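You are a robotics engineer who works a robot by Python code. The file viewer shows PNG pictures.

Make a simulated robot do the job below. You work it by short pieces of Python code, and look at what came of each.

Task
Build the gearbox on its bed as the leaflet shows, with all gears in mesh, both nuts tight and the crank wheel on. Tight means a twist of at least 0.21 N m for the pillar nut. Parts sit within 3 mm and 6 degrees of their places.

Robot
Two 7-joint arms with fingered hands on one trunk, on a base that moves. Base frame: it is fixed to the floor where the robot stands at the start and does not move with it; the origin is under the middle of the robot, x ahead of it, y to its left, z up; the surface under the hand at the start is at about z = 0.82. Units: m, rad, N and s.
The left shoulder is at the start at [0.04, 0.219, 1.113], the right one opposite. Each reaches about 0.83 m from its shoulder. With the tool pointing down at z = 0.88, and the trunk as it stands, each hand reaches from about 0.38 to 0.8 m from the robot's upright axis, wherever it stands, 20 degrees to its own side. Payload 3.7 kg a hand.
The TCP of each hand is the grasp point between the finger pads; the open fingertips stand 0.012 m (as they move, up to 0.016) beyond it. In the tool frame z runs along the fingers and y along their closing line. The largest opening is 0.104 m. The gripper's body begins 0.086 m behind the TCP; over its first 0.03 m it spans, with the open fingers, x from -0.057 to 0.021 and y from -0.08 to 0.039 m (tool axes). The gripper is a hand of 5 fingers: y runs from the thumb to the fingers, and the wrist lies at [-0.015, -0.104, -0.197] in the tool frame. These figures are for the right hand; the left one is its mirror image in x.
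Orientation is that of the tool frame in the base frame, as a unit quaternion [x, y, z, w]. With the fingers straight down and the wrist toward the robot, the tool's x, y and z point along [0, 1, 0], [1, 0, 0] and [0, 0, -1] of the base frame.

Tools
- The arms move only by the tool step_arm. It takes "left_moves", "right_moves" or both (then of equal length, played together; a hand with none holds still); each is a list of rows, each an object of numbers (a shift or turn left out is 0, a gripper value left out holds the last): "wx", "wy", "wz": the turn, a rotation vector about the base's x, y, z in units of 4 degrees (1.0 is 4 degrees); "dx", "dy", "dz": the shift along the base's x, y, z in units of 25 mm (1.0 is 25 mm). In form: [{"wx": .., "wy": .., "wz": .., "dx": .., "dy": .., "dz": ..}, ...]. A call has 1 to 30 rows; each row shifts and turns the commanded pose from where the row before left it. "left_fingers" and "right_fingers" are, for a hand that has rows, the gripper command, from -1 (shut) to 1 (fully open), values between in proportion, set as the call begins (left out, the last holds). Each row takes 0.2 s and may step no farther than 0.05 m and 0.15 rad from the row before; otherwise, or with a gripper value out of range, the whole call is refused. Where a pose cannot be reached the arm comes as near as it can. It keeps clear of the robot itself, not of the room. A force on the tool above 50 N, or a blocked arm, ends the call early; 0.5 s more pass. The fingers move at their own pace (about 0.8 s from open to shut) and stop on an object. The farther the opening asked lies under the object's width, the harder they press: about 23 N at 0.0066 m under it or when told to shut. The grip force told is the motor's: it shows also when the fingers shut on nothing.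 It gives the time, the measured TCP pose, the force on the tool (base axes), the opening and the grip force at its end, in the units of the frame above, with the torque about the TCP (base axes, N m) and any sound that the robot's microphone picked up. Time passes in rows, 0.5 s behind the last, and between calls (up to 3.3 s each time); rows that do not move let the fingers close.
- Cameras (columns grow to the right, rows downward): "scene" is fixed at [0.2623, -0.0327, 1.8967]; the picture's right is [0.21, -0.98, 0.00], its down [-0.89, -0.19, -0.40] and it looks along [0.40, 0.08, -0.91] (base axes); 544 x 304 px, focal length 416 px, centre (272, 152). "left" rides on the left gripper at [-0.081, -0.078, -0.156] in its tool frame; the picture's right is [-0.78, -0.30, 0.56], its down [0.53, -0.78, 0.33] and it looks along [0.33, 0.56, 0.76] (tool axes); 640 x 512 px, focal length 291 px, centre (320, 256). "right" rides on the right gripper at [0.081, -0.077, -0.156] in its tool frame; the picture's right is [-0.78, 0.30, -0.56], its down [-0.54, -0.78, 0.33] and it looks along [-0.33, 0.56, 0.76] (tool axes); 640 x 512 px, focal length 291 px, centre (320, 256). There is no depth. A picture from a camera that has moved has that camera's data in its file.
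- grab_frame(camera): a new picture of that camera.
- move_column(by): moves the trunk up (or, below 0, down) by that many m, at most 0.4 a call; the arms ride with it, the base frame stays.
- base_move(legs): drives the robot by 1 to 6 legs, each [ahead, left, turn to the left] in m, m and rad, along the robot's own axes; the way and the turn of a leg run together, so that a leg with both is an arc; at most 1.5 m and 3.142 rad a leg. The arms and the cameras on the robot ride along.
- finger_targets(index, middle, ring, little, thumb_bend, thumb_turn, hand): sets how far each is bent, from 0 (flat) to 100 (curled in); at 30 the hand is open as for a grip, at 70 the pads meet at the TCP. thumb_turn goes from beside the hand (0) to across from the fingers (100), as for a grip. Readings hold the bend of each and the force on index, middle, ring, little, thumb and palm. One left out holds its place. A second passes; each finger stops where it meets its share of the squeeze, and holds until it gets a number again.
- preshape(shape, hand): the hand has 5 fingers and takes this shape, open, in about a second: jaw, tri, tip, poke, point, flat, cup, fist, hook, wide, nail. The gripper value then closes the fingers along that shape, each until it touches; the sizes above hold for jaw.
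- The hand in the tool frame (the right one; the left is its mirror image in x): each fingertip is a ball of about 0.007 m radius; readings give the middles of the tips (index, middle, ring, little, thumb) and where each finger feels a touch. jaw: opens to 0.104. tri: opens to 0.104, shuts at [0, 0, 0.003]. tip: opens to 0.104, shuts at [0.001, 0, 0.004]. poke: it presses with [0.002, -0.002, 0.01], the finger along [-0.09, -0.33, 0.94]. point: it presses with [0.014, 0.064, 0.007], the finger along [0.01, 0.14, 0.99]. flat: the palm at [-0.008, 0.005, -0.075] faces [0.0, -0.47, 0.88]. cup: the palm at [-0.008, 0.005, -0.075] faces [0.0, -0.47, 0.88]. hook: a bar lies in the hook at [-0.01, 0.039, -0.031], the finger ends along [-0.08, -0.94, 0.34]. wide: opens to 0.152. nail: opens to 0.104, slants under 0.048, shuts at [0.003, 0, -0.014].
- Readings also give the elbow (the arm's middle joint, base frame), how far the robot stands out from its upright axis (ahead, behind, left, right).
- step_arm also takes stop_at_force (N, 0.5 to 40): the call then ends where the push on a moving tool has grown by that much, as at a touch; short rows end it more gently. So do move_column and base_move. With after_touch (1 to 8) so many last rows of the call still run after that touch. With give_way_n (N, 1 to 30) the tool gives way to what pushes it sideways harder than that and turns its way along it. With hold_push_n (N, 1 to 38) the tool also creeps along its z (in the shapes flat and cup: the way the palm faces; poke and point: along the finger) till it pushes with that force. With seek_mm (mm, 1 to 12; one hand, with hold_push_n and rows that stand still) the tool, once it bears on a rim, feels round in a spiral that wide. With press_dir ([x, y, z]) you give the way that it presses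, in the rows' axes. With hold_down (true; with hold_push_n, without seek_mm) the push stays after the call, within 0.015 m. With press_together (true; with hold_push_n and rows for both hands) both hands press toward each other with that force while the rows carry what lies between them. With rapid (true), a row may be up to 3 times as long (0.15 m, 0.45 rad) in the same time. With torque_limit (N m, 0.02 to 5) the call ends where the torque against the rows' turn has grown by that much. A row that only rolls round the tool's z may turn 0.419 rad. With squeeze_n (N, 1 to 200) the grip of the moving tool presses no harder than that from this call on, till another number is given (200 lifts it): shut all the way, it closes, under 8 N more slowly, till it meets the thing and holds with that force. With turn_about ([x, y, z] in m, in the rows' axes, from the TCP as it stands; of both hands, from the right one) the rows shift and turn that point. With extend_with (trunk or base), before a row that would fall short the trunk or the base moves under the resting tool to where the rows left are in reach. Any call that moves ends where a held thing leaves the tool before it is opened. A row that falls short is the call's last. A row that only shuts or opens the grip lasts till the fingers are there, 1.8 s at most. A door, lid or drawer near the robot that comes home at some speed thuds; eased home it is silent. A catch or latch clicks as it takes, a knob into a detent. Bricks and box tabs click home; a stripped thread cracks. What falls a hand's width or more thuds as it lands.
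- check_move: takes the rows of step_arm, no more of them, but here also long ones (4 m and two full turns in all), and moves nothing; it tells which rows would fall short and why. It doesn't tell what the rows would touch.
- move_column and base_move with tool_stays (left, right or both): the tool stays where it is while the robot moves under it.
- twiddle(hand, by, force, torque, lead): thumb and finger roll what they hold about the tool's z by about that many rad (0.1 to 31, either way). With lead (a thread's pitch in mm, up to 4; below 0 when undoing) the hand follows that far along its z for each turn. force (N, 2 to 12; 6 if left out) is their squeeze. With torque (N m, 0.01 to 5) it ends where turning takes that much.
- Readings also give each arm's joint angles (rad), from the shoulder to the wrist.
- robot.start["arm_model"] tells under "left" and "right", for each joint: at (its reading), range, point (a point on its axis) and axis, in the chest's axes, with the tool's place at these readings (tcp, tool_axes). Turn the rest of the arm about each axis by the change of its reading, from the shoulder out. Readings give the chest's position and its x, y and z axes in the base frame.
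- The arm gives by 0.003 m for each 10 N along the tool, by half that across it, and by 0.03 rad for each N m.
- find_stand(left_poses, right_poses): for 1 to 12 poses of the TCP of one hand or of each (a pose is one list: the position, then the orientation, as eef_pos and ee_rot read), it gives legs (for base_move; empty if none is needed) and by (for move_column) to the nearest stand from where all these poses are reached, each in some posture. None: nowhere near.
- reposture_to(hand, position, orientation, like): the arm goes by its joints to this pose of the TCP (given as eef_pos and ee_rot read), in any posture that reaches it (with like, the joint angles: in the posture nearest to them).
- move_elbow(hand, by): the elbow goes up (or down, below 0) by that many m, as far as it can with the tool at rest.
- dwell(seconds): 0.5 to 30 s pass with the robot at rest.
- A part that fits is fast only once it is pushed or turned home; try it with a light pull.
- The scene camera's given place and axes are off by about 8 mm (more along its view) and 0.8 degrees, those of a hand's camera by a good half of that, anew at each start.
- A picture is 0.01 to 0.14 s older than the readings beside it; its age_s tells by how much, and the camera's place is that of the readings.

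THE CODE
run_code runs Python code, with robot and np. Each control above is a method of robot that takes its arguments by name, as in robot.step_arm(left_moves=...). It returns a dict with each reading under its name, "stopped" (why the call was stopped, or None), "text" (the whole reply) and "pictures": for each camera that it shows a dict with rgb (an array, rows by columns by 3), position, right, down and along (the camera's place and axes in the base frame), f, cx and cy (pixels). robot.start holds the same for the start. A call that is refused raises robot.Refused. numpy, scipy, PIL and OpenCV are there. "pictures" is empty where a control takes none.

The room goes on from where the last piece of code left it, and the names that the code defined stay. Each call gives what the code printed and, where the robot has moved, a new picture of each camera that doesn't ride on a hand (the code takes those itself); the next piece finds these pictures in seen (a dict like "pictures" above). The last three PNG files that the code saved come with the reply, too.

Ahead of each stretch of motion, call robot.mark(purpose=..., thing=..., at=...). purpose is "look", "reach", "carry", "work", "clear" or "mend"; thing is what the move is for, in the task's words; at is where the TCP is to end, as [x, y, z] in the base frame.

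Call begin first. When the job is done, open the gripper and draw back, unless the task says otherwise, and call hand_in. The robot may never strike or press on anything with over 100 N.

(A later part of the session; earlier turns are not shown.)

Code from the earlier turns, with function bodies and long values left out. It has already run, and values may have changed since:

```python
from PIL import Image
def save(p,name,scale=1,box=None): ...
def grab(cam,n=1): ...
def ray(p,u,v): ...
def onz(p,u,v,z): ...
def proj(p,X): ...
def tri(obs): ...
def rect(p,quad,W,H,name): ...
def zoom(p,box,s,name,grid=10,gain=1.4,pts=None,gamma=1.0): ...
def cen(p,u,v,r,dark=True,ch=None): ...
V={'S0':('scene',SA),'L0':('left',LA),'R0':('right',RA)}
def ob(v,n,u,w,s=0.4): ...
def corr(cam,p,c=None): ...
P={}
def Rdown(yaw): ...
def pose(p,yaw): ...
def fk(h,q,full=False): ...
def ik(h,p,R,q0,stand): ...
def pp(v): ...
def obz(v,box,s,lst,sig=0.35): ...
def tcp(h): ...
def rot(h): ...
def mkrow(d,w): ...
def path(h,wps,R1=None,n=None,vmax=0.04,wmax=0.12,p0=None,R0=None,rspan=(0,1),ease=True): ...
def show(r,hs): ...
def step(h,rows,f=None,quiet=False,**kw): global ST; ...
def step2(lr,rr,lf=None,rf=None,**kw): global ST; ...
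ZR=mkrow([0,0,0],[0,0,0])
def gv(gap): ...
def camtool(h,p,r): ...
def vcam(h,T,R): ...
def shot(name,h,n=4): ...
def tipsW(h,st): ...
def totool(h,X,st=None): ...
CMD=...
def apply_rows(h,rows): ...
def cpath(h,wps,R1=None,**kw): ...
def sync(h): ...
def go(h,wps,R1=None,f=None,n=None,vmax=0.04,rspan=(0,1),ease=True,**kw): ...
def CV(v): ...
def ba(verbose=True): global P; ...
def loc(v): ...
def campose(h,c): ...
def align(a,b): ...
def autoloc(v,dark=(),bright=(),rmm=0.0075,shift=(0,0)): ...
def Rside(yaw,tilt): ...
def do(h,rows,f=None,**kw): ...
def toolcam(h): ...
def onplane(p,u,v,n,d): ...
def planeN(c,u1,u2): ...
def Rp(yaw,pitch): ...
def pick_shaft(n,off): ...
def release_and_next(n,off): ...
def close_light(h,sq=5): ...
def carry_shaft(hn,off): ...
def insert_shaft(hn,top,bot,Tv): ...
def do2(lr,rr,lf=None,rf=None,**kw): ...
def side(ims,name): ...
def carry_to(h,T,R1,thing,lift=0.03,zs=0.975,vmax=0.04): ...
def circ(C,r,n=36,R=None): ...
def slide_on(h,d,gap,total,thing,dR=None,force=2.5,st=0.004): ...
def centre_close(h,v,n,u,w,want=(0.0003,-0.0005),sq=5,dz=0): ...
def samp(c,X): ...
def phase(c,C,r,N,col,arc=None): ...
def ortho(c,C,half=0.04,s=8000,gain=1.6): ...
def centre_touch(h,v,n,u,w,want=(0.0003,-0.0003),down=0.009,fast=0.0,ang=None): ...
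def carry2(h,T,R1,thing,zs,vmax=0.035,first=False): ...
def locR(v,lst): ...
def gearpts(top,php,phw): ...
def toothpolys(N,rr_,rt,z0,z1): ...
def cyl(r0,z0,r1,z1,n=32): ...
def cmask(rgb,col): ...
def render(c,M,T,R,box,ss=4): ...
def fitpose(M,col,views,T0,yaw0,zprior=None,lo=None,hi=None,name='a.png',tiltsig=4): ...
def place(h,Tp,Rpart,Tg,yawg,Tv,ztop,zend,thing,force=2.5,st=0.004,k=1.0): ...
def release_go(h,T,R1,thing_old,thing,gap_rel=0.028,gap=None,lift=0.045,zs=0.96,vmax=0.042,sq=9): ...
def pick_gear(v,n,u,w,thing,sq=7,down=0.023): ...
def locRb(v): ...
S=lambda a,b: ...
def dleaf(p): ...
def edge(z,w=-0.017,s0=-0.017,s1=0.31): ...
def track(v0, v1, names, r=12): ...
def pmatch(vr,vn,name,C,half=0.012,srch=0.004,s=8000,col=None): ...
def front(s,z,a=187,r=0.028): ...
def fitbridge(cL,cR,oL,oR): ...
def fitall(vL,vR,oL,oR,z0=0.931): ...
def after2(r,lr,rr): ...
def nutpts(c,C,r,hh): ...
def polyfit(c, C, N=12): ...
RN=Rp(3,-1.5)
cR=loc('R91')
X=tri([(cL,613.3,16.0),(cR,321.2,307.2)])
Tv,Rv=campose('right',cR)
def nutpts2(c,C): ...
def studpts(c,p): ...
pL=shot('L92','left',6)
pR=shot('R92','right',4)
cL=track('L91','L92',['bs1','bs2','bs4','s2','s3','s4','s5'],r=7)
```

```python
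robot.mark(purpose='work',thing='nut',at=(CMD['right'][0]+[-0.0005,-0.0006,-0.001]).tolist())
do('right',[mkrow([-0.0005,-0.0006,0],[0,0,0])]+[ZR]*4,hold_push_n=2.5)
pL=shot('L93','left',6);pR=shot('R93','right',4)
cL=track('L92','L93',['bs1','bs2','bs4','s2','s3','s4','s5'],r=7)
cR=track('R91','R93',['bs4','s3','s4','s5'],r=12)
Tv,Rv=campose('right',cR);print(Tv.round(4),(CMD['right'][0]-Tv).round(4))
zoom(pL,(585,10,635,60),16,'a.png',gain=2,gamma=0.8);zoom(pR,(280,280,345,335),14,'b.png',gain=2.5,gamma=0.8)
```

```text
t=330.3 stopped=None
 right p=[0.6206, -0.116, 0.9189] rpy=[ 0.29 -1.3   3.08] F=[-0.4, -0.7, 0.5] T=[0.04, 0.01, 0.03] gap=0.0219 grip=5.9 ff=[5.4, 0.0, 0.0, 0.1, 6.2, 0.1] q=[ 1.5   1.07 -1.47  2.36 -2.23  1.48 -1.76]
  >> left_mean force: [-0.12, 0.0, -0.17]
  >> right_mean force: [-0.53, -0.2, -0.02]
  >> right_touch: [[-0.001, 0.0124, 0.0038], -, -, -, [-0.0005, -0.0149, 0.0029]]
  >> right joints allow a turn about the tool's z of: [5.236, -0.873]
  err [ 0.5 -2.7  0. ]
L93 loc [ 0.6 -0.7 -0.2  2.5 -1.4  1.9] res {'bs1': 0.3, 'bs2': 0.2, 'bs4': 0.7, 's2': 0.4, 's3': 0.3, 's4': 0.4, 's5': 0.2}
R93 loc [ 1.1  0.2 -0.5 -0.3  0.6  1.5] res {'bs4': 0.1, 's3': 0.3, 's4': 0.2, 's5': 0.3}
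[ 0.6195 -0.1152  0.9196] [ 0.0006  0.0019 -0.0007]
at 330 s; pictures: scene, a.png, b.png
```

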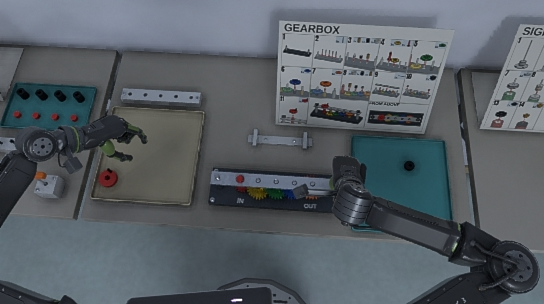

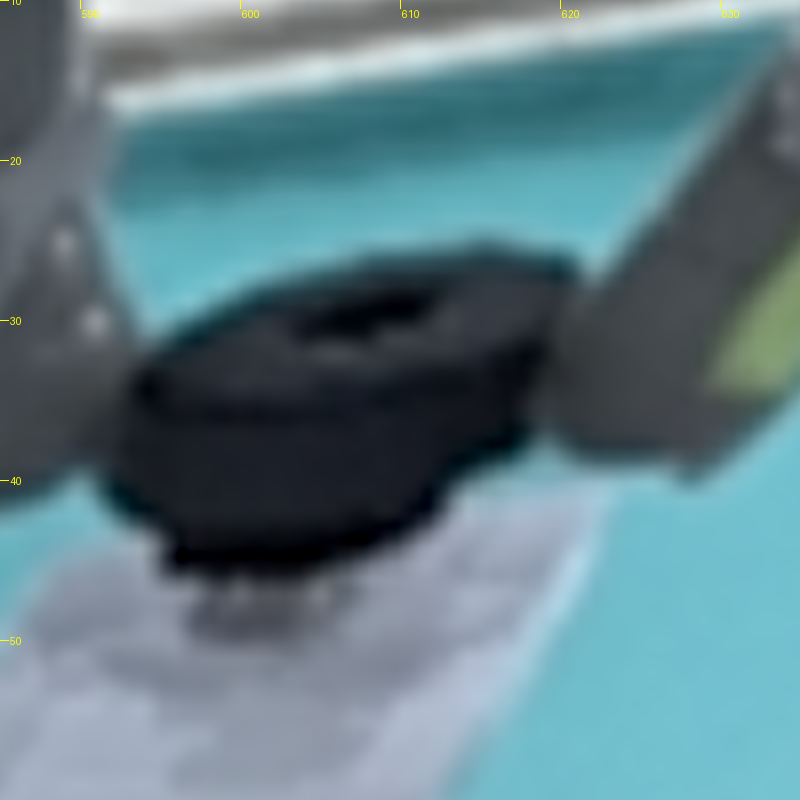

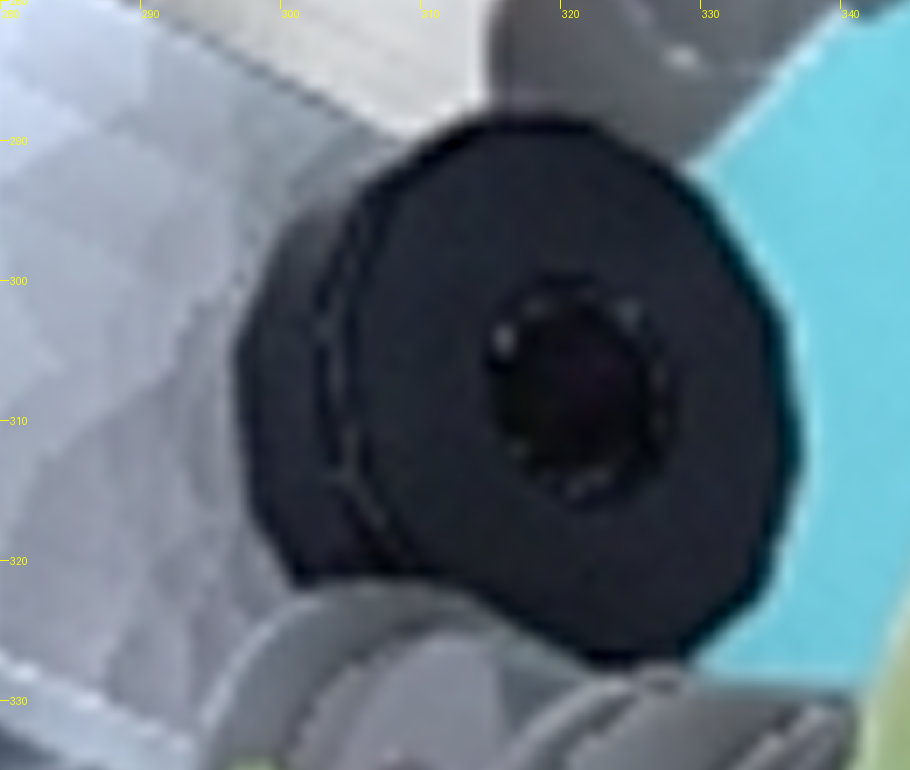

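```python
c0=CMD['right'][0].copy()
do('right',[mkrow([-0.0003,0,-0.001],[0,0,0])]+[mkrow([0,0,-0.001],[0,0,0])]*5,stop_at_force=2.5)
print(c0-CMD['right'][0])
pL=shot('L94','left',6);pR=shot('R94','right',4)
cR=track('R93','R94',['bs4','s3','s4','s5'],r=12)
Tv,Rv=campose('right',cR);print(Tv.round(4),(CMD['right'][0]-Tv).round(4))
zoom(pL,(585,10,635,60),16,'a.png',gain=2,gamma=0.8);zoom(pR,(280,280,345,335),14,'b.png',gain=2.5,gamma=0.8)
```

```text
t=331.5 stopped=stopped in row 4 (right hand): the force on the tool changed by as much as was asked; the commanded pose now lies on the row's line, as far along as the tool got
 right p=[0.6205, -0.1163, 0.9187] rpy=[ 0.29 -1.3   3.08] F=[-0.7, 1.2, 1.0] T=[0.01, 0.0, -0.02] gap=0.0219 grip=6.2 ff=[5.9, 0.0, 0.1, 0.0, 6.3, 0.0] q=[ 1.5   1.08 -1.47  2.37 -2.23  1.48 -1.76]
  >> right_touch: [[-0.0003, 0.0124, 0.0038], -, -, -, [-0.0013, -0.0153, 0.0036]]
  >> right joints allow a turn about the tool's z of: [5.236, -0.873]
  >> stopped in row 4 (right hand): the force on the tool changed by as much as was asked; the commanded pose now lies on the row's line, as far along as the tool got
  err [ 0.4 -3.  -0.1]
[0.000015 0.       0.00005 ]
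R94 loc [ 1.   0.2 -0.4  0.2  0.4  1.4] res {'bs4': 0.2, 's3': 0.3, 's4': 0.2, 's5': 0.4}
[ 0.6194 -0.1153  0.9193] [ 0.0006  0.0019 -0.0004]
at 332 s; pictures: scene, a.png, b.png
```

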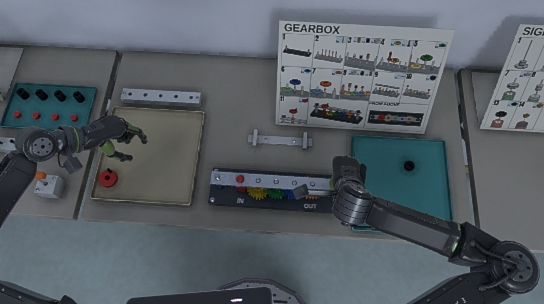

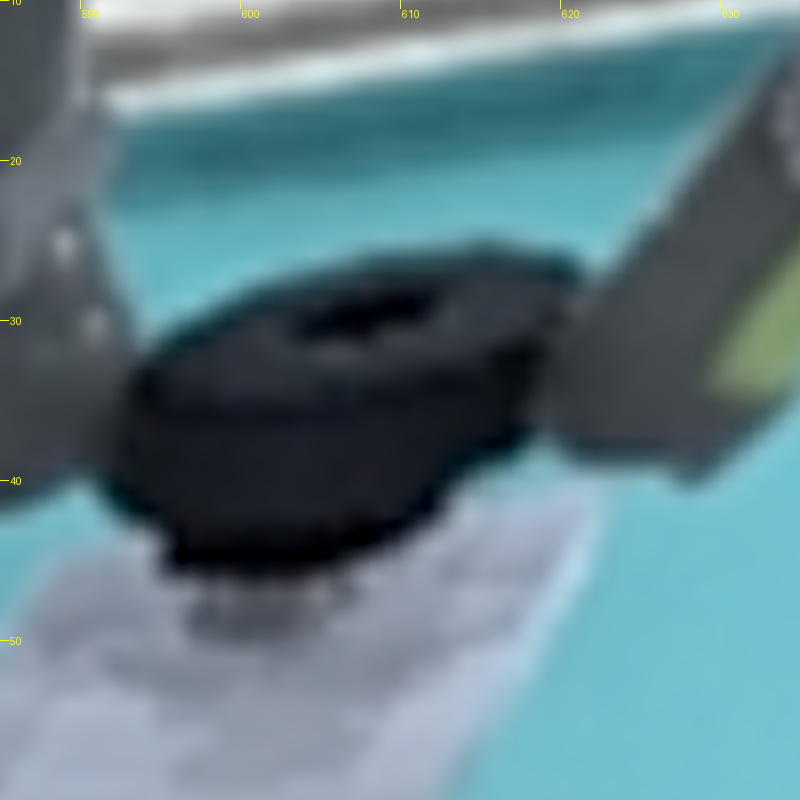

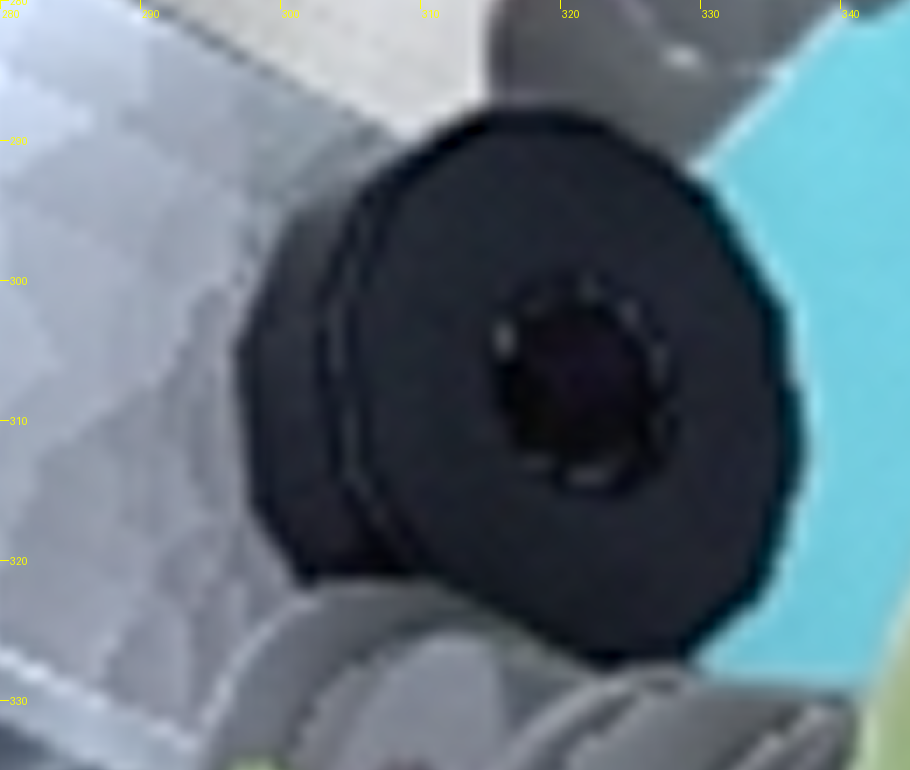

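```python
robot.mark(purpose='work',thing='nut',at=(CMD['right'][0]+[0,0,-0.005]).tolist())
r=robot.twiddle(hand='right',by=6.28,force=6,torque=0.12,lead=1.25);ST=r;show(r,['right'])
print(ST['right_fingertips'])
pL=shot('L95','left',6);pR=shot('R95','right',4)
cR=track('R94','R95',['bs4','s3','s4','s5'],r=12)
Tv,Rv=campose('right',cR);print(Tv.round(4))
zoom(pL,(585,10,635,60),16,'a.png',gain=2,gamma=0.8);zoom(pR,(280,280,345,335),14,'b.png',gain=2.5,gamma=0.8)
```

```text
t=352.0 stopped=None
 right p=[0.6192, -0.1148, 0.9175] rpy=[ 0.29 -1.3   3.08] F=[-0.9, -0.1, 0.2] T=[-0.01, 0.03, 0.01] gap=0.029 grip=0.0 ff=[0.0, 0.1, 0.1, 0.1, 0.0, 0.0] q=[ 1.49  1.08 -1.48  2.37 -2.23  1.48 -1.76]
  >> fingers rolled: 6.283
  >> strokes: 10
[[0.0072, 0.0209, 0.0044], [-0.0081, -0.0037, -0.0524], [-0.0259, -0.0061, -0.06], [-0.0355, -0.0073, -0.0665], [-0.0062, -0.0234, 0.0035]]
R95 loc [ 1.2 -0.   0.1 -0.   0.7  2.4] res {'bs4': 0.2, 's3': 0.3, 's4': 0.2, 's5': 0.2}
[ 0.6189 -0.1155  0.918 ]
at 352 s; pictures: scene, a.png, b.png
```

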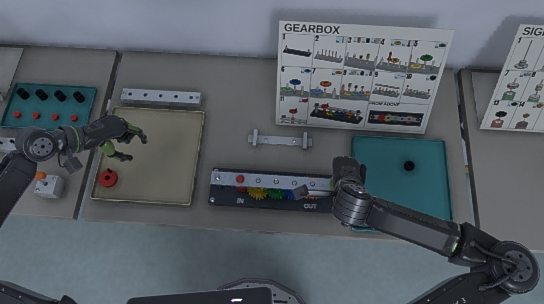

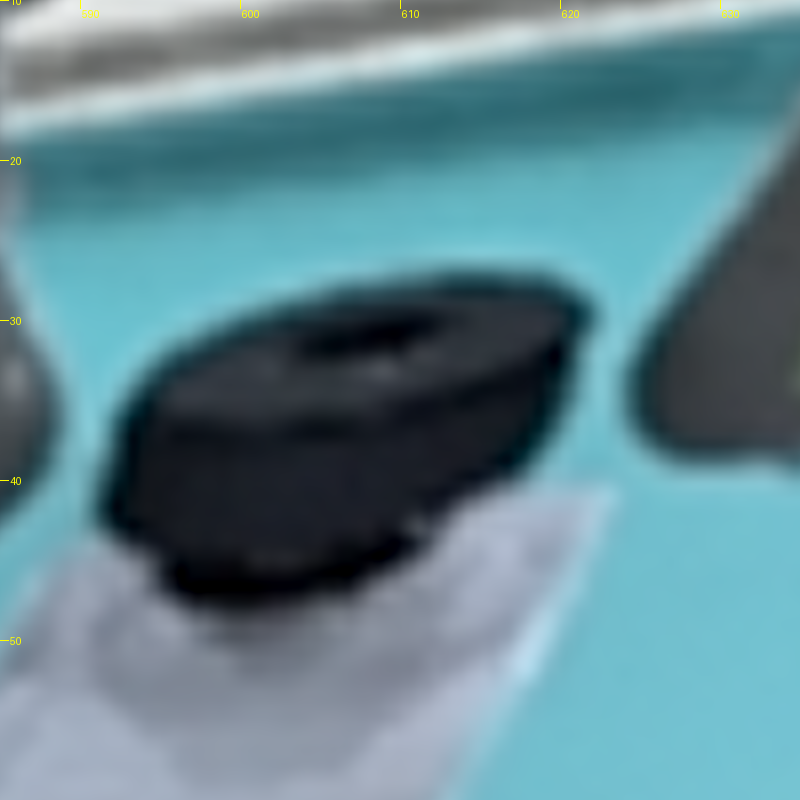

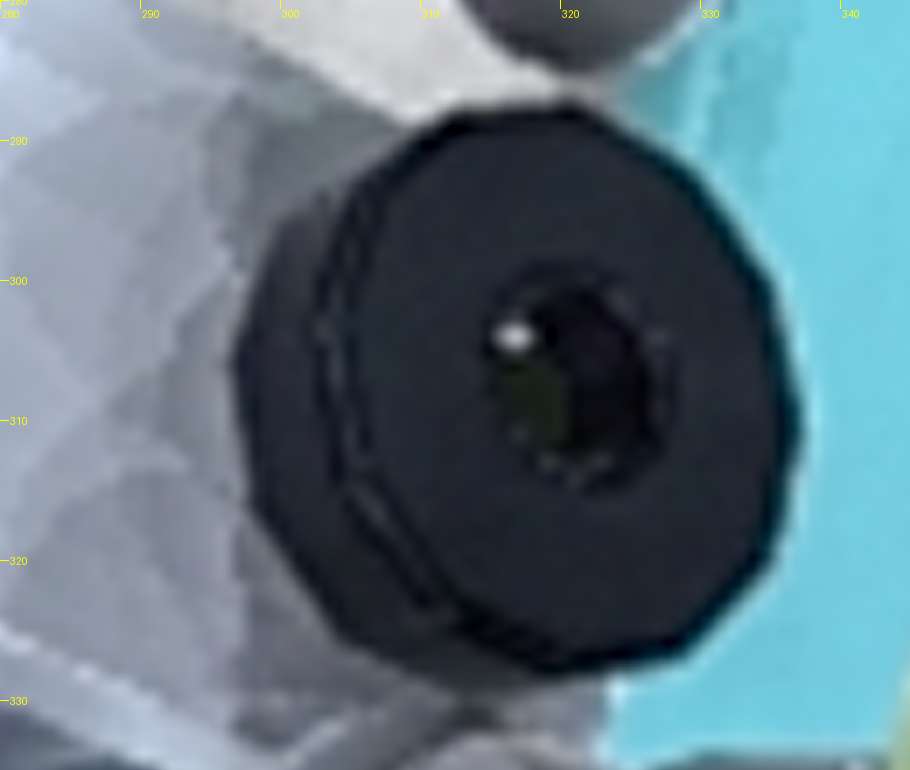

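```python
r=robot.twiddle(hand='right',by=25,force=7,torque=0.30,lead=1.3);ST=r;show(r,['right'])
print(ST['right_fingertips'])
pL=shot('L96','left',6);pR=shot('R96','right',4)
zoom(pL,(585,10,635,60),16,'a.png',gain=2,gamma=0.8);zoom(pR,(270,270,355,345),11,'b.png',gain=2.5,gamma=0.8)
```

```text
t=420.9 stopped=the grip shut on nothing
 right p=[0.636, -0.1152, 0.9191] rpy=[  2.06  -0.85 -68.81] F=[2.1, 1.7, 0.2] T=[0.05, -0.01, -0.03] gap=0.0 grip=20.1 ff=[0.1, 0.0, 0.0, 0.1, 0.0, 0.0] q=[ 1.97  0.56 -2.04  2.   -1.68  1.79 -0.46]
  >> left_mean force: [-0.01, 0.17, -0.2]
  >> right_mean force: [1.84, 3.26, 1.22]
  >> fingers rolled: 16.005
  >> strokes: 22
[[0.0024, 0.0023, 0.0028], [-0.0077, -0.0035, -0.0535], [-0.0253, -0.0078, -0.0619], [-0.0357, -0.0078, -0.0671], [0.0023, -0.0063, 0.0035]]
at 421 s; pictures: scene, a.png, b.png
```

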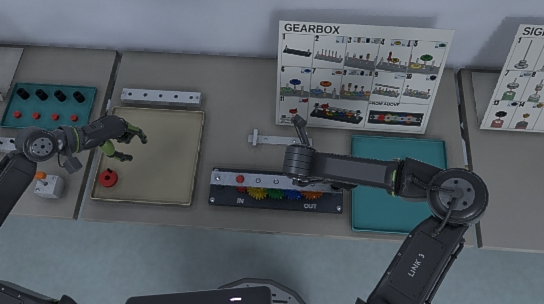

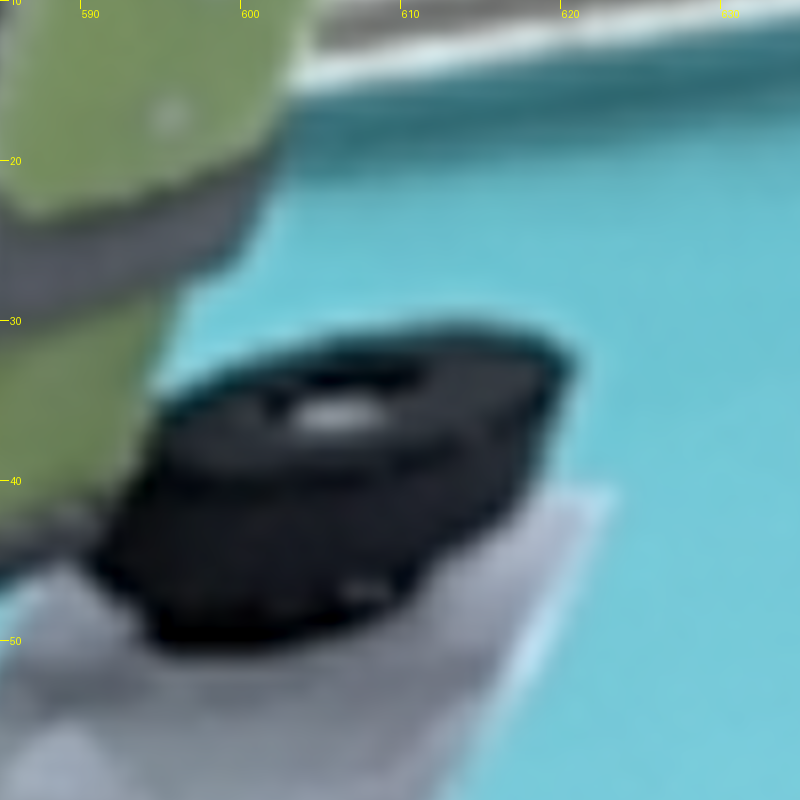

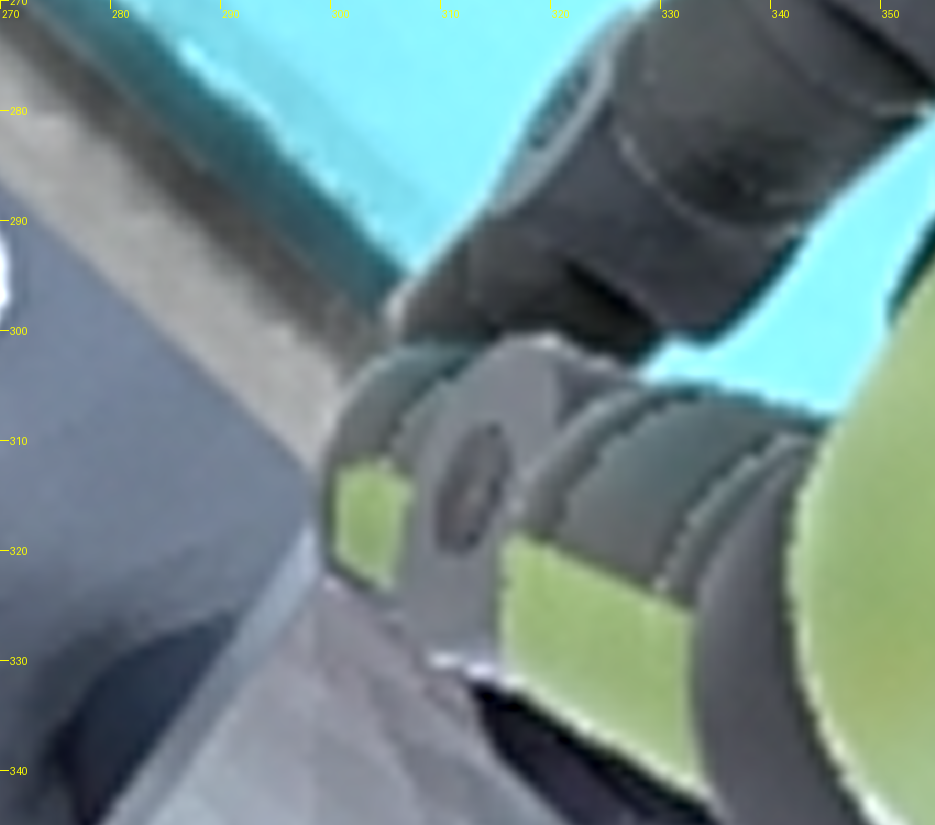

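```python
print(ST['text'][:1500])
zoom(pL,(480,0,640,140),7,'a.png',gain=1.5,gamma=0.9)
Image.fromarray(np.clip(pR['rgb']*1.4,0,255).astype(np.uint8)).resize((1280,1024)).save('b.png')
g=robot.grab_frame(camera='right');print(g.keys());print(g['text'][:300])
```

```text
clock: 420.9
left_eef_pos: [0.5982, 0.3801, 0.9582]
left_ee_rot: [0.851, 0.49, -0.089, 0.169]
left_contact_force: [0.3, -0.7, 0.3]
left_mean force: [-0.01, 0.17, -0.2]
left_ft_torque: [0.0, 0.02, 0.01]
left_finger_gap: 0.0367
left_grasp_force: 0.0
left_shape: tip
left_bend: [55.0, 93.0, 95.0, 96.0, 55.0, 100.0]
left_finger forces: [0.0, 0.1, 0.0, 0.0, 0.0, 0.1]
left_fingertips: [[0.0, 0.0265, 0.0036], [0.0088, -0.0036, -0.0474], [0.025, -0.0069, -0.0548], [0.0364, -0.0074, -0.0611], [-0.0003, -0.0282, 0.0038]]
left_joint angles: [1.3, 1.379, -1.239, 1.794, 2.087, -0.904, -0.314]
left_elbow: [0.2237, 0.5751, 1.0959]
right_eef_pos: [0.636, -0.1152, 0.9191]
right_ee_rot: [0.983, 0.184, 0.019, 0.004]
right_contact_force: [2.1, 1.7, 0.2]
right_mean force: [1.84, 3.26, 1.22]
right_ft_torque: [0.05, -0.01, -0.03]
right_finger_gap: 0.0
right_grasp_force: 20.1
right_shape: tip
right_bend: [71.0, 98.0, 99.0, 100.0, 71.0, 100.0]
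right_finger forces: [0.1, 0.0, 0.0, 0.1, 0.0, 0.0]
right_fingertips: [[0.0024, 0.0023, 0.0028], [-0.0077, -0.0035, -0.0535], [-0.0253, -0.0078, -0.0619], [-0.0357, -0.0078, -0.0671], [0.0023, -0.0063, 0.0035]]
right_joint angles: [1.974, 0.56, -2.042, 1.997, -1.679, 1.787, -0.457]
right_elbow: [0.5219, -0.2953, 1.2127]
trunk travel left (down, up): [-0.348, 0.124]
robot x, y, heading: [0.1734, 0.0338, 0.129]
stands out: [0.522, 0.375, 0.593, 0.443]
chest position: [0.178, 0.036, 1.1105]
chest axes: [[0.9916, 0.1294, -0.0018], [-0.1294, 0.9916, -0.0015], [0.0016
dict_keys(['stopped', 'text', 'taken', 'pictures'])
taken
at 421 s; pictures: a.png, b.png
```

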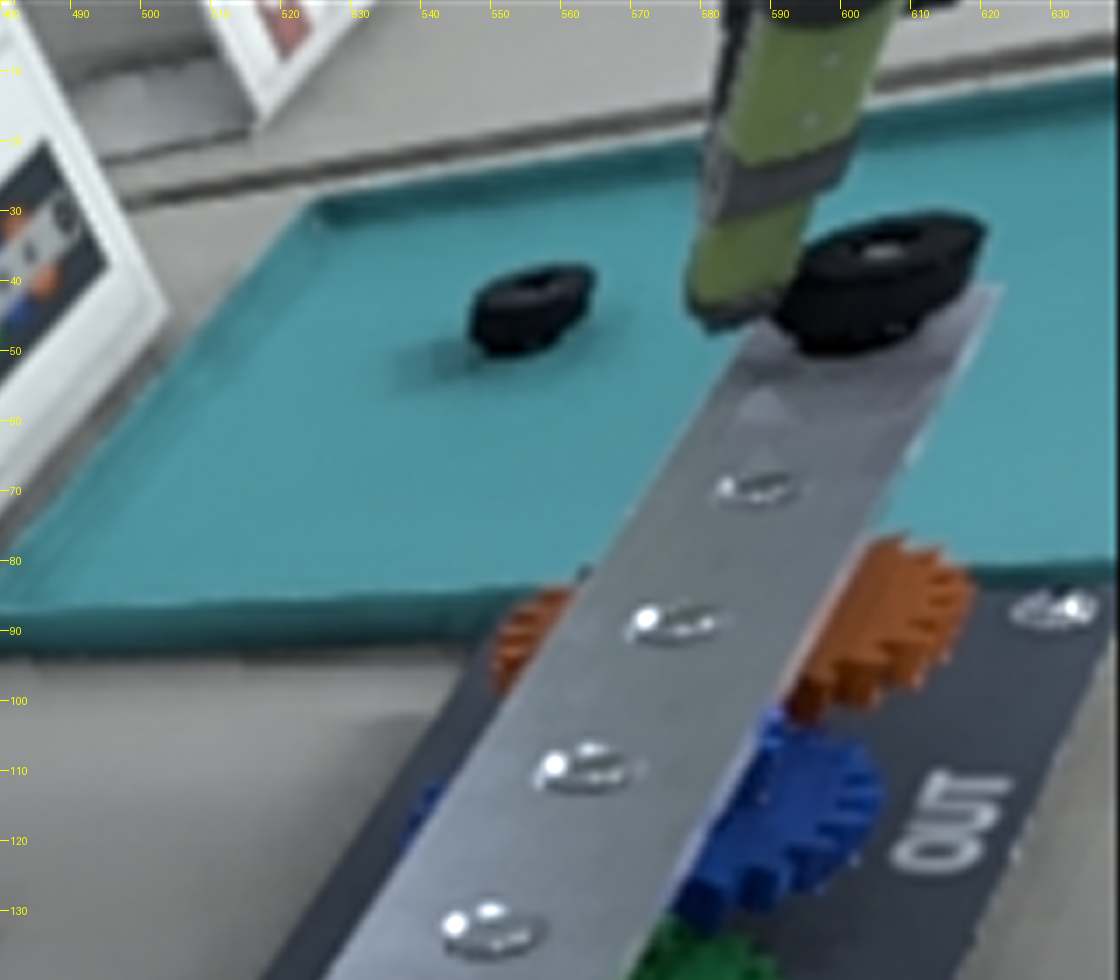

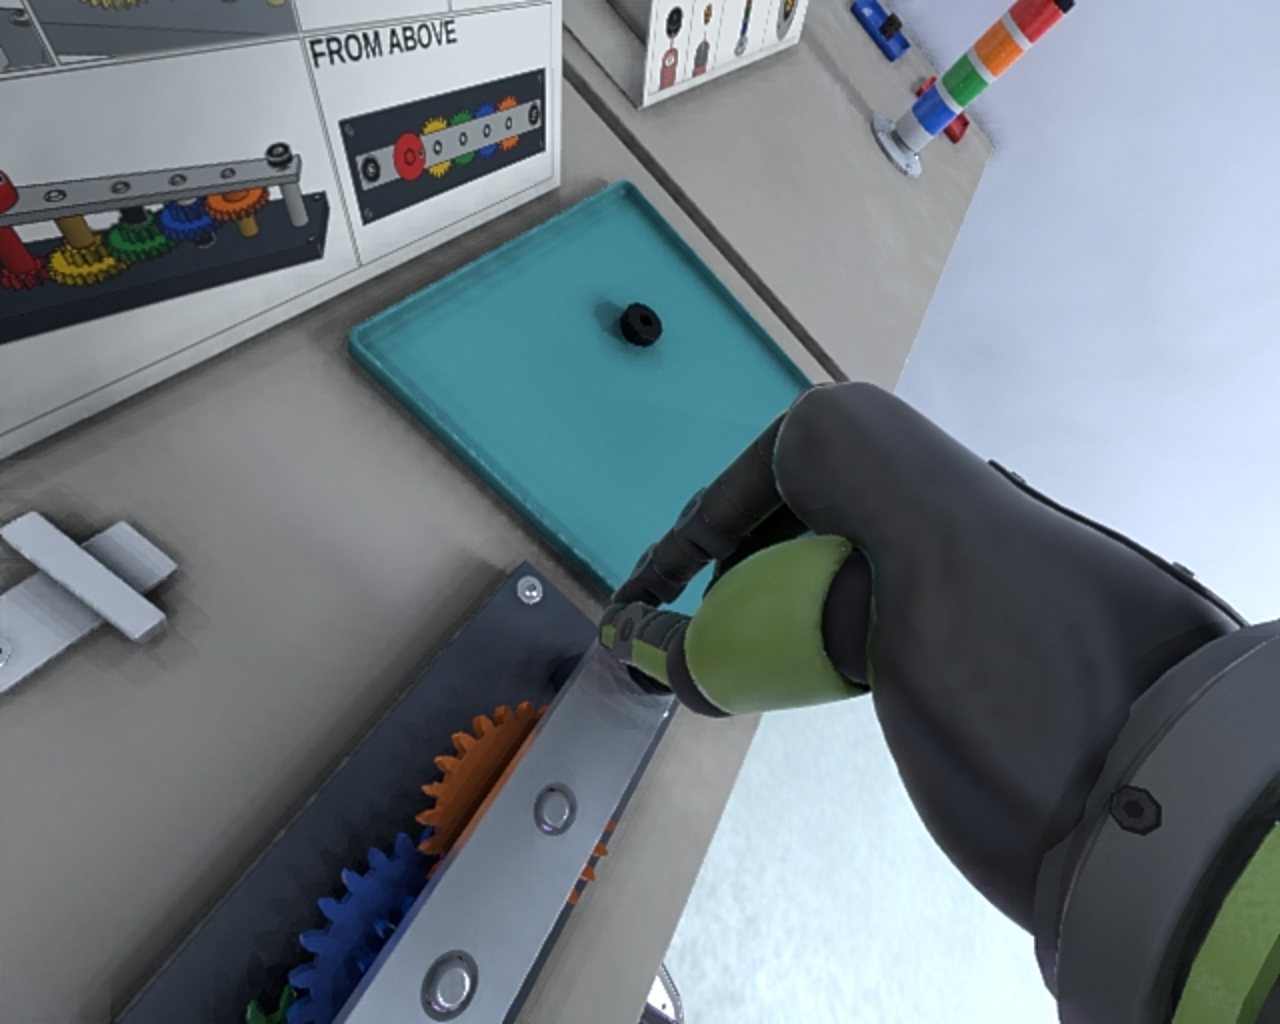

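```python
sync('right');c0=CMD['right'][0].copy()
RT=Rp(0,-1.5);Hh=np.r_[P['p2'][:2]+[0.0012,0.0018],0.940]
robot.mark(purpose='mend',thing='nut',at=Hh.tolist())
rows=[mkrow([0.003,0,0.006],[0,0,0])]+path('right',[c0+[0.002,0,0.018],Hh],RT,p0=c0+[0.003,0,0.006],R0=CMD['right'][1],n=11,rspan=(0,1))
print(max(np.hypot(np.hypot(r['wx'],r['wy']),r['wz']) for r in rows)*4)
if max(np.hypot(np.hypot(r['wx'],r['wy']),r['wz']) for r in rows)*4>8.5:
    rows=[mkrow([0.003,0,0.006],[0,0,0])]+path('right',[c0+[0.002,0,0.018],Hh],RT,p0=c0+[0.003,0,0.006],R0=CMD['right'][1],n=14,rspan=(0,1))
do('right',rows,gv(0.036))
r=robot.preshape(shape='tri',hand='right');ST=r;show(r,['right']);print(ST['right_fingertips'],ST['right_bend'])
pL=shot('L97','left',4);pR=shot('R97','right',4)
zoom(pR,(150,150,450,450),3.5,'b.png',gain=1.6)
```

```text
8.270303316543709
t=423.7 stopped=None
 right p=[0.6202, -0.1156, 0.9388] rpy=[ 0.08 -1.21  0.08] F=[-0.5, -0.6, 0.8] T=[0.01, 0.0, 0.03] gap=0.0362 grip=0.2 ff=[0.0, 0.0, 0.1, 0.0, 0.0, 0.1] q=[ 2.12  0.98 -2.1   2.35 -2.09  1.27 -1.55]
  >> right joints allow a turn about the tool's z of: [5.236, -0.873]
  err [ 0.7 -1.5 -1.2]
t=424.6 stopped=None
 right p=[0.6204, -0.1153, 0.9389] rpy=[ 0.33 -1.13 -0.17] F=[0.4, 0.1, 0.4] T=[0.01, 0.0, -0.02] gap=0.0943 grip=0.0 ff=[0.0, 0.0, 0.0, 0.1, 0.1, 0.1] q=[ 2.12  0.98 -2.1   2.35 -2.09  1.27 -1.55]
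[[0.0078, 0.0584, 0.0027], [-0.0091, 0.0521, 0.0047], [-0.0248, -0.007, -0.0563], [-0.0369, -0.0092, -0.061], [0.0004, -0.0589, 0.0019]] [32.0, 35.0, 95.0, 96.0, 33.0, 98.0]
at 425 s; pictures: scene, b.png
```

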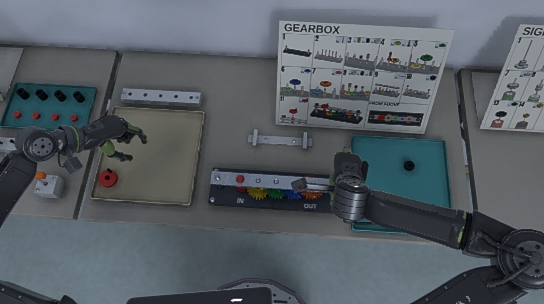

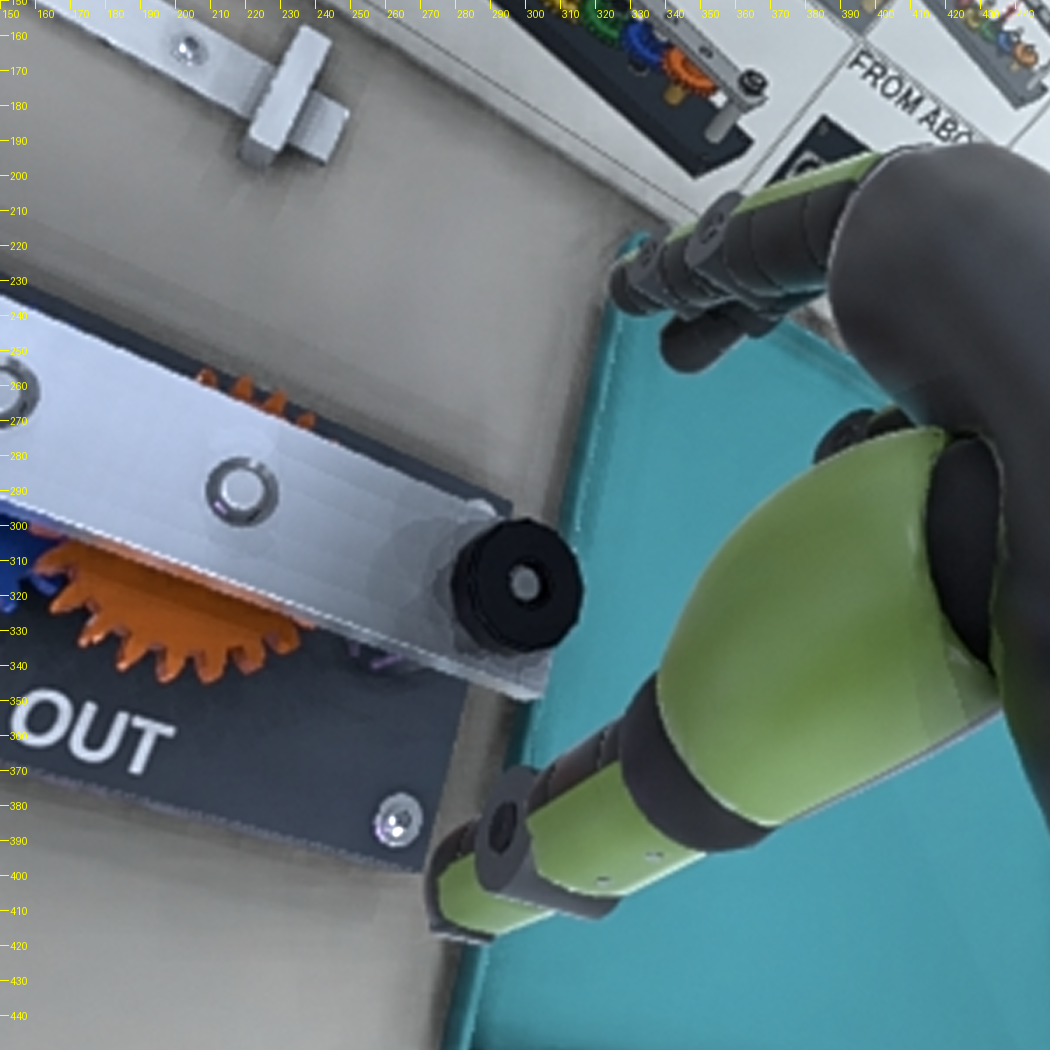

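```python
def locP2(v):
    c=autoloc(v,bright=['bs4'],rmm=0.005);p=V[v][1]
    return c
cR=locP2('R97');obz('R97',(150,150),3.5,[('s5',242,490),('p2',525,582)],0.4);cR=loc('R97')
Tv,Rv=campose('right',cR);print(Tv.round(4),(CMD['right'][0]-Tv).round(4))
def nutphase(c,C,arc=None):
    # radius of the dark top outline against angle, 12th harmonic
    t=np.linspace(0,2*np.pi,360,endpoint=False);rs=np.linspace(0.010,0.017,36);out=[]
    I=np.stack([samp(c,circ(C,r_,360))[0].max(1) for r_ in rs]);lo=np.median(I[:4],0);hi=np.median(I[-5:],0)
    m=np.clip((hi-I)/(hi-lo+1e-6),0,1).sum(0)*(rs[1]-rs[0])+rs[0];ok=(hi-lo>40)
    if arc is not None: ok&=np.cos(t-np.radians(arc[0]))>np.cos(np.radians(arc[1]))
    A=np.c_[np.ones(360),np.cos(t),np.sin(t),np.cos(2*t),np.sin(2*t),np.cos(12*t),np.sin(12*t)][ok]
    k=np.linalg.lstsq(A,m[ok],rcond=None)[0];return round(np.degrees(np.arctan2(k[6],k[5]))/12%30,1),round(np.hypot(k[5],k[6])*1e3,2),round(k[0]*1e3,1),ok.sum()
NT2=np.r_[P['p2'][:2],0.9132]
print(nutphase(cR,NT2,(-40,75)),nutphase(cR,NT2-[0,0,0.007],(130,75)))
cL=track('L93','L97',['bs1','bs2','bs4','s2','s3','s4'],r=7);ob('L97','p2',605.9,35.9,0.3)
print(tri([(cL,606.3,35.0),(cR,150+527/3.5,150+581/3.5)]))
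ortho(cR,NT2,0.022,16000,2.5).save('a.png')
```

```text
R97 loc [ 0.2 -0.3  0.2  0.8  0.4 -0. ] res {'bs4': 0.0}
R97 loc [-0.3  0.1  1.   0.9  0.7 -0.9] res {'bs4': 0.2, 's5': 0.2, 'p2': 0.7}
[ 0.6209 -0.1157  0.9377] [-0.0014  0.0016  0.0023]
(np.float64(19.4), np.float64(0.1), np.float64(13.3), np.int64(127)) (np.float64(0.6), np.float64(0.04), np.float64(15.7), np.int64(87))
L97 loc [ 0.8 -0.9 -0.3  2.2 -1.2  1.9] res {'bs1': 0.3, 'bs2': 0.2, 'bs4': 0.6, 's2': 0.4, 's3': 0.4, 's4': 0.5}
(array([ 0.61730712, -0.11535866,  0.91430368]), [array([-0.4, -0.1]), array([-0.3,  0.6])])
at 425 s; pictures: a.png
```

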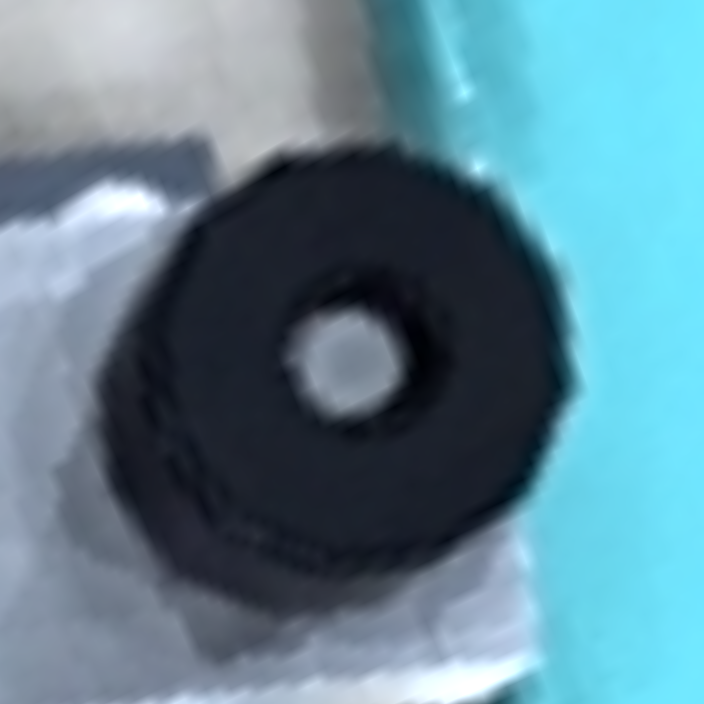

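```python
c0=CMD['right'][0].copy();T=c0+[-0.0018,0.0003,-0.0245]
robot.mark(purpose='reach',thing='nut',at=T.tolist())
do('right',[mkrow([-0.0009,0.0002,-0.003],[0,0,0]),mkrow([-0.0009,0.0001,-0.005],[0,0,0])]+[mkrow([0,0,-0.004],[0,0,0])]*3+[mkrow([0,0,-0.00225],[0,0,0])]*2,gv(0.036),stop_at_force=3)
print(ST['right_fingertips'])
pL=shot('L98','left',4);pR=shot('R98','right',4)
cR=track('R97','R98',['bs4','s5'],r=12);Tv,Rv=campose('right',cR);print(Tv.round(4),(CMD['right'][0]-Tv).round(4),Rv.inv().apply(np.r_[P['p2'][:2],0.914]-Tv).round(4))
zoom(pL,(570,10,640,65),14,'a.png',gain=2,gamma=0.8);zoom(pR,(270,255,370,365),8,'b.png',gain=2.2,gamma=0.8,pts=[proj(cR,P['p2'])])
```

```text
t=426.7 stopped=None
 right p=[0.618, -0.1148, 0.9127] rpy=[ 0.24 -1.22 -0.16] F=[0.6, 0.2, 0.3] T=[0.02, -0.03, -0.03] gap=0.036 grip=0.1 ff=[0.1, 0.1, 0.0, 0.0, 0.0, 0.1] q=[ 2.05  0.98 -2.12  2.37 -2.18  1.26 -1.49]
  >> right joints allow a turn about the tool's z of: [5.236, -0.873]
  err [ 0.3 -1.  -2.8]
[[0.0078, 0.025, 0.0037], [-0.0091, 0.0244, 0.0036], [-0.0247, -0.007, -0.0549], [-0.0364, -0.009, -0.0607], [0.0006, -0.0255, 0.0031]]
R98 loc [-0.3 -0.3  0.4  1.5 -0.5  0.2] res {'bs4': 0.2, 's5': 0.1}
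[ 0.6178 -0.1155  0.9127] [-0.0001  0.0017  0.0028] [-0.0004  0.0006 -0.0013]
at 427 s; pictures: scene, a.png, b.png
```

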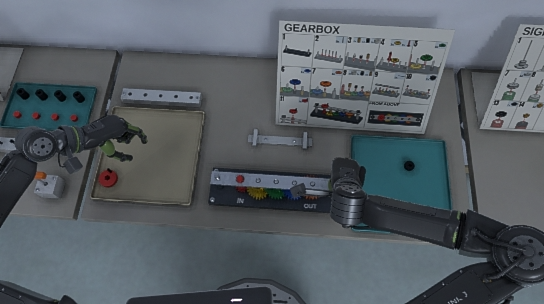

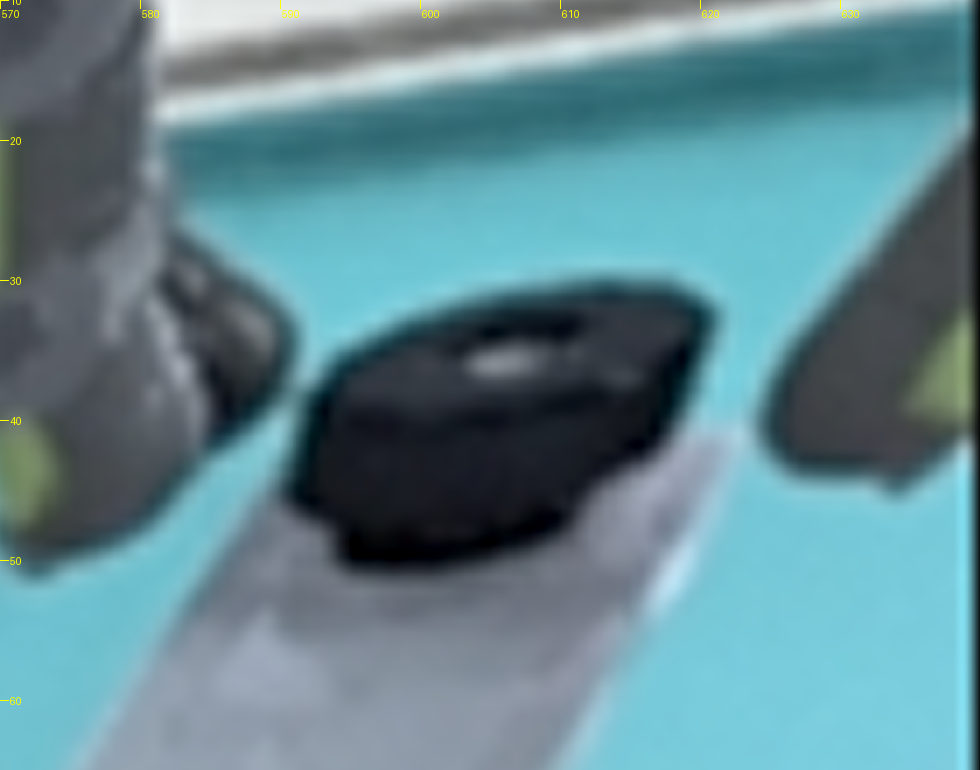

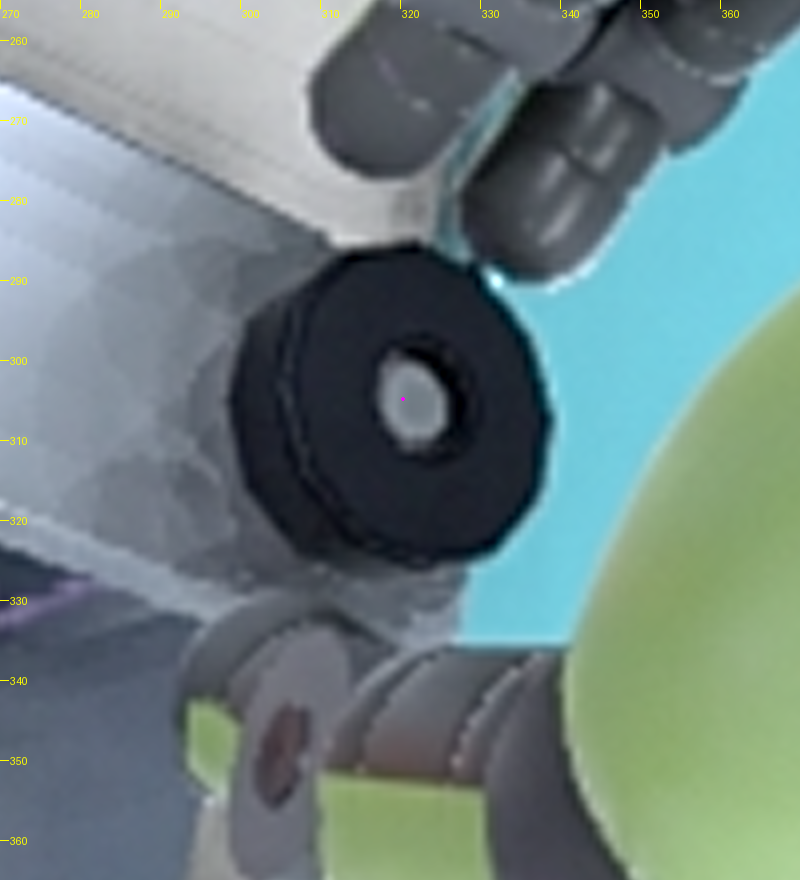

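```python
do('right',[mkrow([0,0,0.0006],[0,0,0])]+[ZR]*6,-1,squeeze_n=22)
print(ST['right_fingertips'])
pR=shot('R99','right',3);zoom(pR,(270,255,370,365),8,'b.png',gain=2.2,gamma=0.8)
```

```text
t=429.0 stopped=None
 right p=[0.6178, -0.1159, 0.9141] rpy=[ 0.24 -1.22 -0.16] F=[-0.9, 0.0, 0.7] T=[0.03, -0.01, 0.0] gap=0.0194 grip=21.9 ff=[10.8, 11.2, 0.0, 0.0, 21.0, 0.0] q=[ 2.05  0.98 -2.12  2.37 -2.18  1.26 -1.5 ]
  >> left_mean force: [0.11, 0.06, -0.15]
  >> right_mean force: [-0.69, 0.73, 0.0]
  >> right_touch: [[0.0061, 0.0122, 0.004], [-0.0072, 0.0139, 0.0014], -, -, [-0.0002, -0.0127, 0.0032]]
  >> right joints allow a turn about the tool's z of: [5.236, -0.873]
  err [ 0.1 -2.1 -2. ]
[[0.0078, 0.0154, 0.005], [-0.0095, 0.0185, 0.0033], [-0.025, -0.0065, -0.0637], [-0.0371, -0.007, -0.0696], [0.0006, -0.0167, 0.0029]]
at 429 s; pictures: scene, b.png
```

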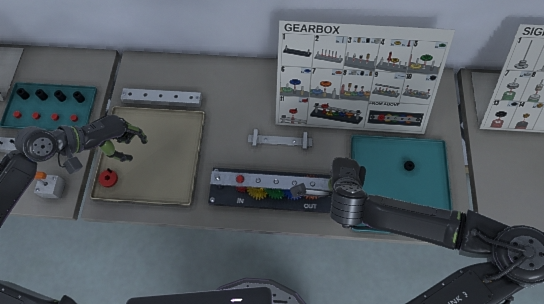

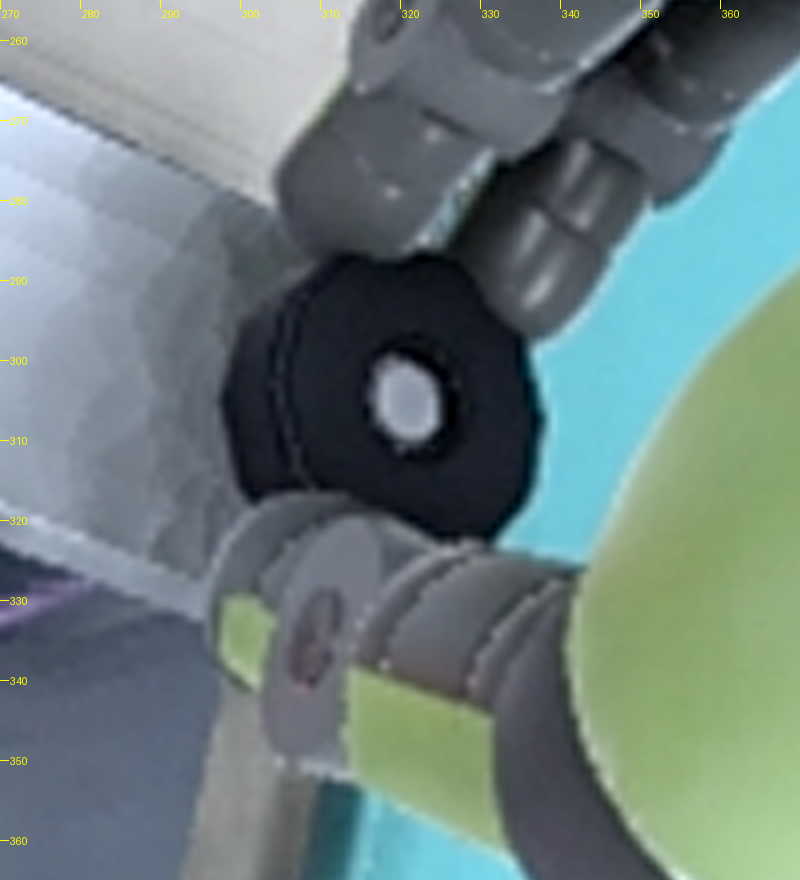

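```python
robot.mark(purpose='work',thing='nut',at=CMD['right'][0].tolist())
def twist(deg,n,lim=0.28):
    r=do('right',[mkrow([0,0,0],[0,0,-np.radians(deg/n)])]*n,torque_limit=lim)
    print(ST['right_fingertips'][0],ST['right_fingertips'][1],ST['right_fingertips'][4]);return r
twist(16,8)
pR=shot('R100','right',3);zoom(pR,(270,255,370,365),8,'b.png',gain=2.2,gamma=0.8)
cR=track('R98','R100',['bs4','s5'],r=10);ortho(cR,NT2,0.022,16000,2.5).save('a.png')
```

```text
t=431.0 stopped=None
 right p=[0.6176, -0.1128, 0.9151] rpy=[  0.36  -1.42 -15.69] F=[1.8, 4.8, -0.6] T=[0.02, 0.0, 0.23] gap=0.0184 grip=22.3 ff=[9.8, 11.7, 0.0, 0.0, 17.9, 0.1] q=[ 2.04  0.85 -2.1   2.35 -2.12  1.45 -1.19]
  >> right_touch: [[0.0055, 0.0109, 0.0029], [-0.0079, 0.0158, 0.0046], -, -, [-0.0004, -0.0121, 0.0034]]
  >> right joints allow a turn about the tool's z of: [4.887, -1.222]
  err [-0.1  1.  -1. ]
[0.0088, 0.0136, 0.0031] [-0.009, 0.0184, 0.005] [-0.0007, -0.0171, 0.0033]
s5 weak 0.8321341872215271
R100 loc [ 0.1  0.1  1.1  1.6 -1.   0.9] res {'bs4': 0.4, 's5': 0.3}
at 431 s; pictures: scene, b.png, a.png
```

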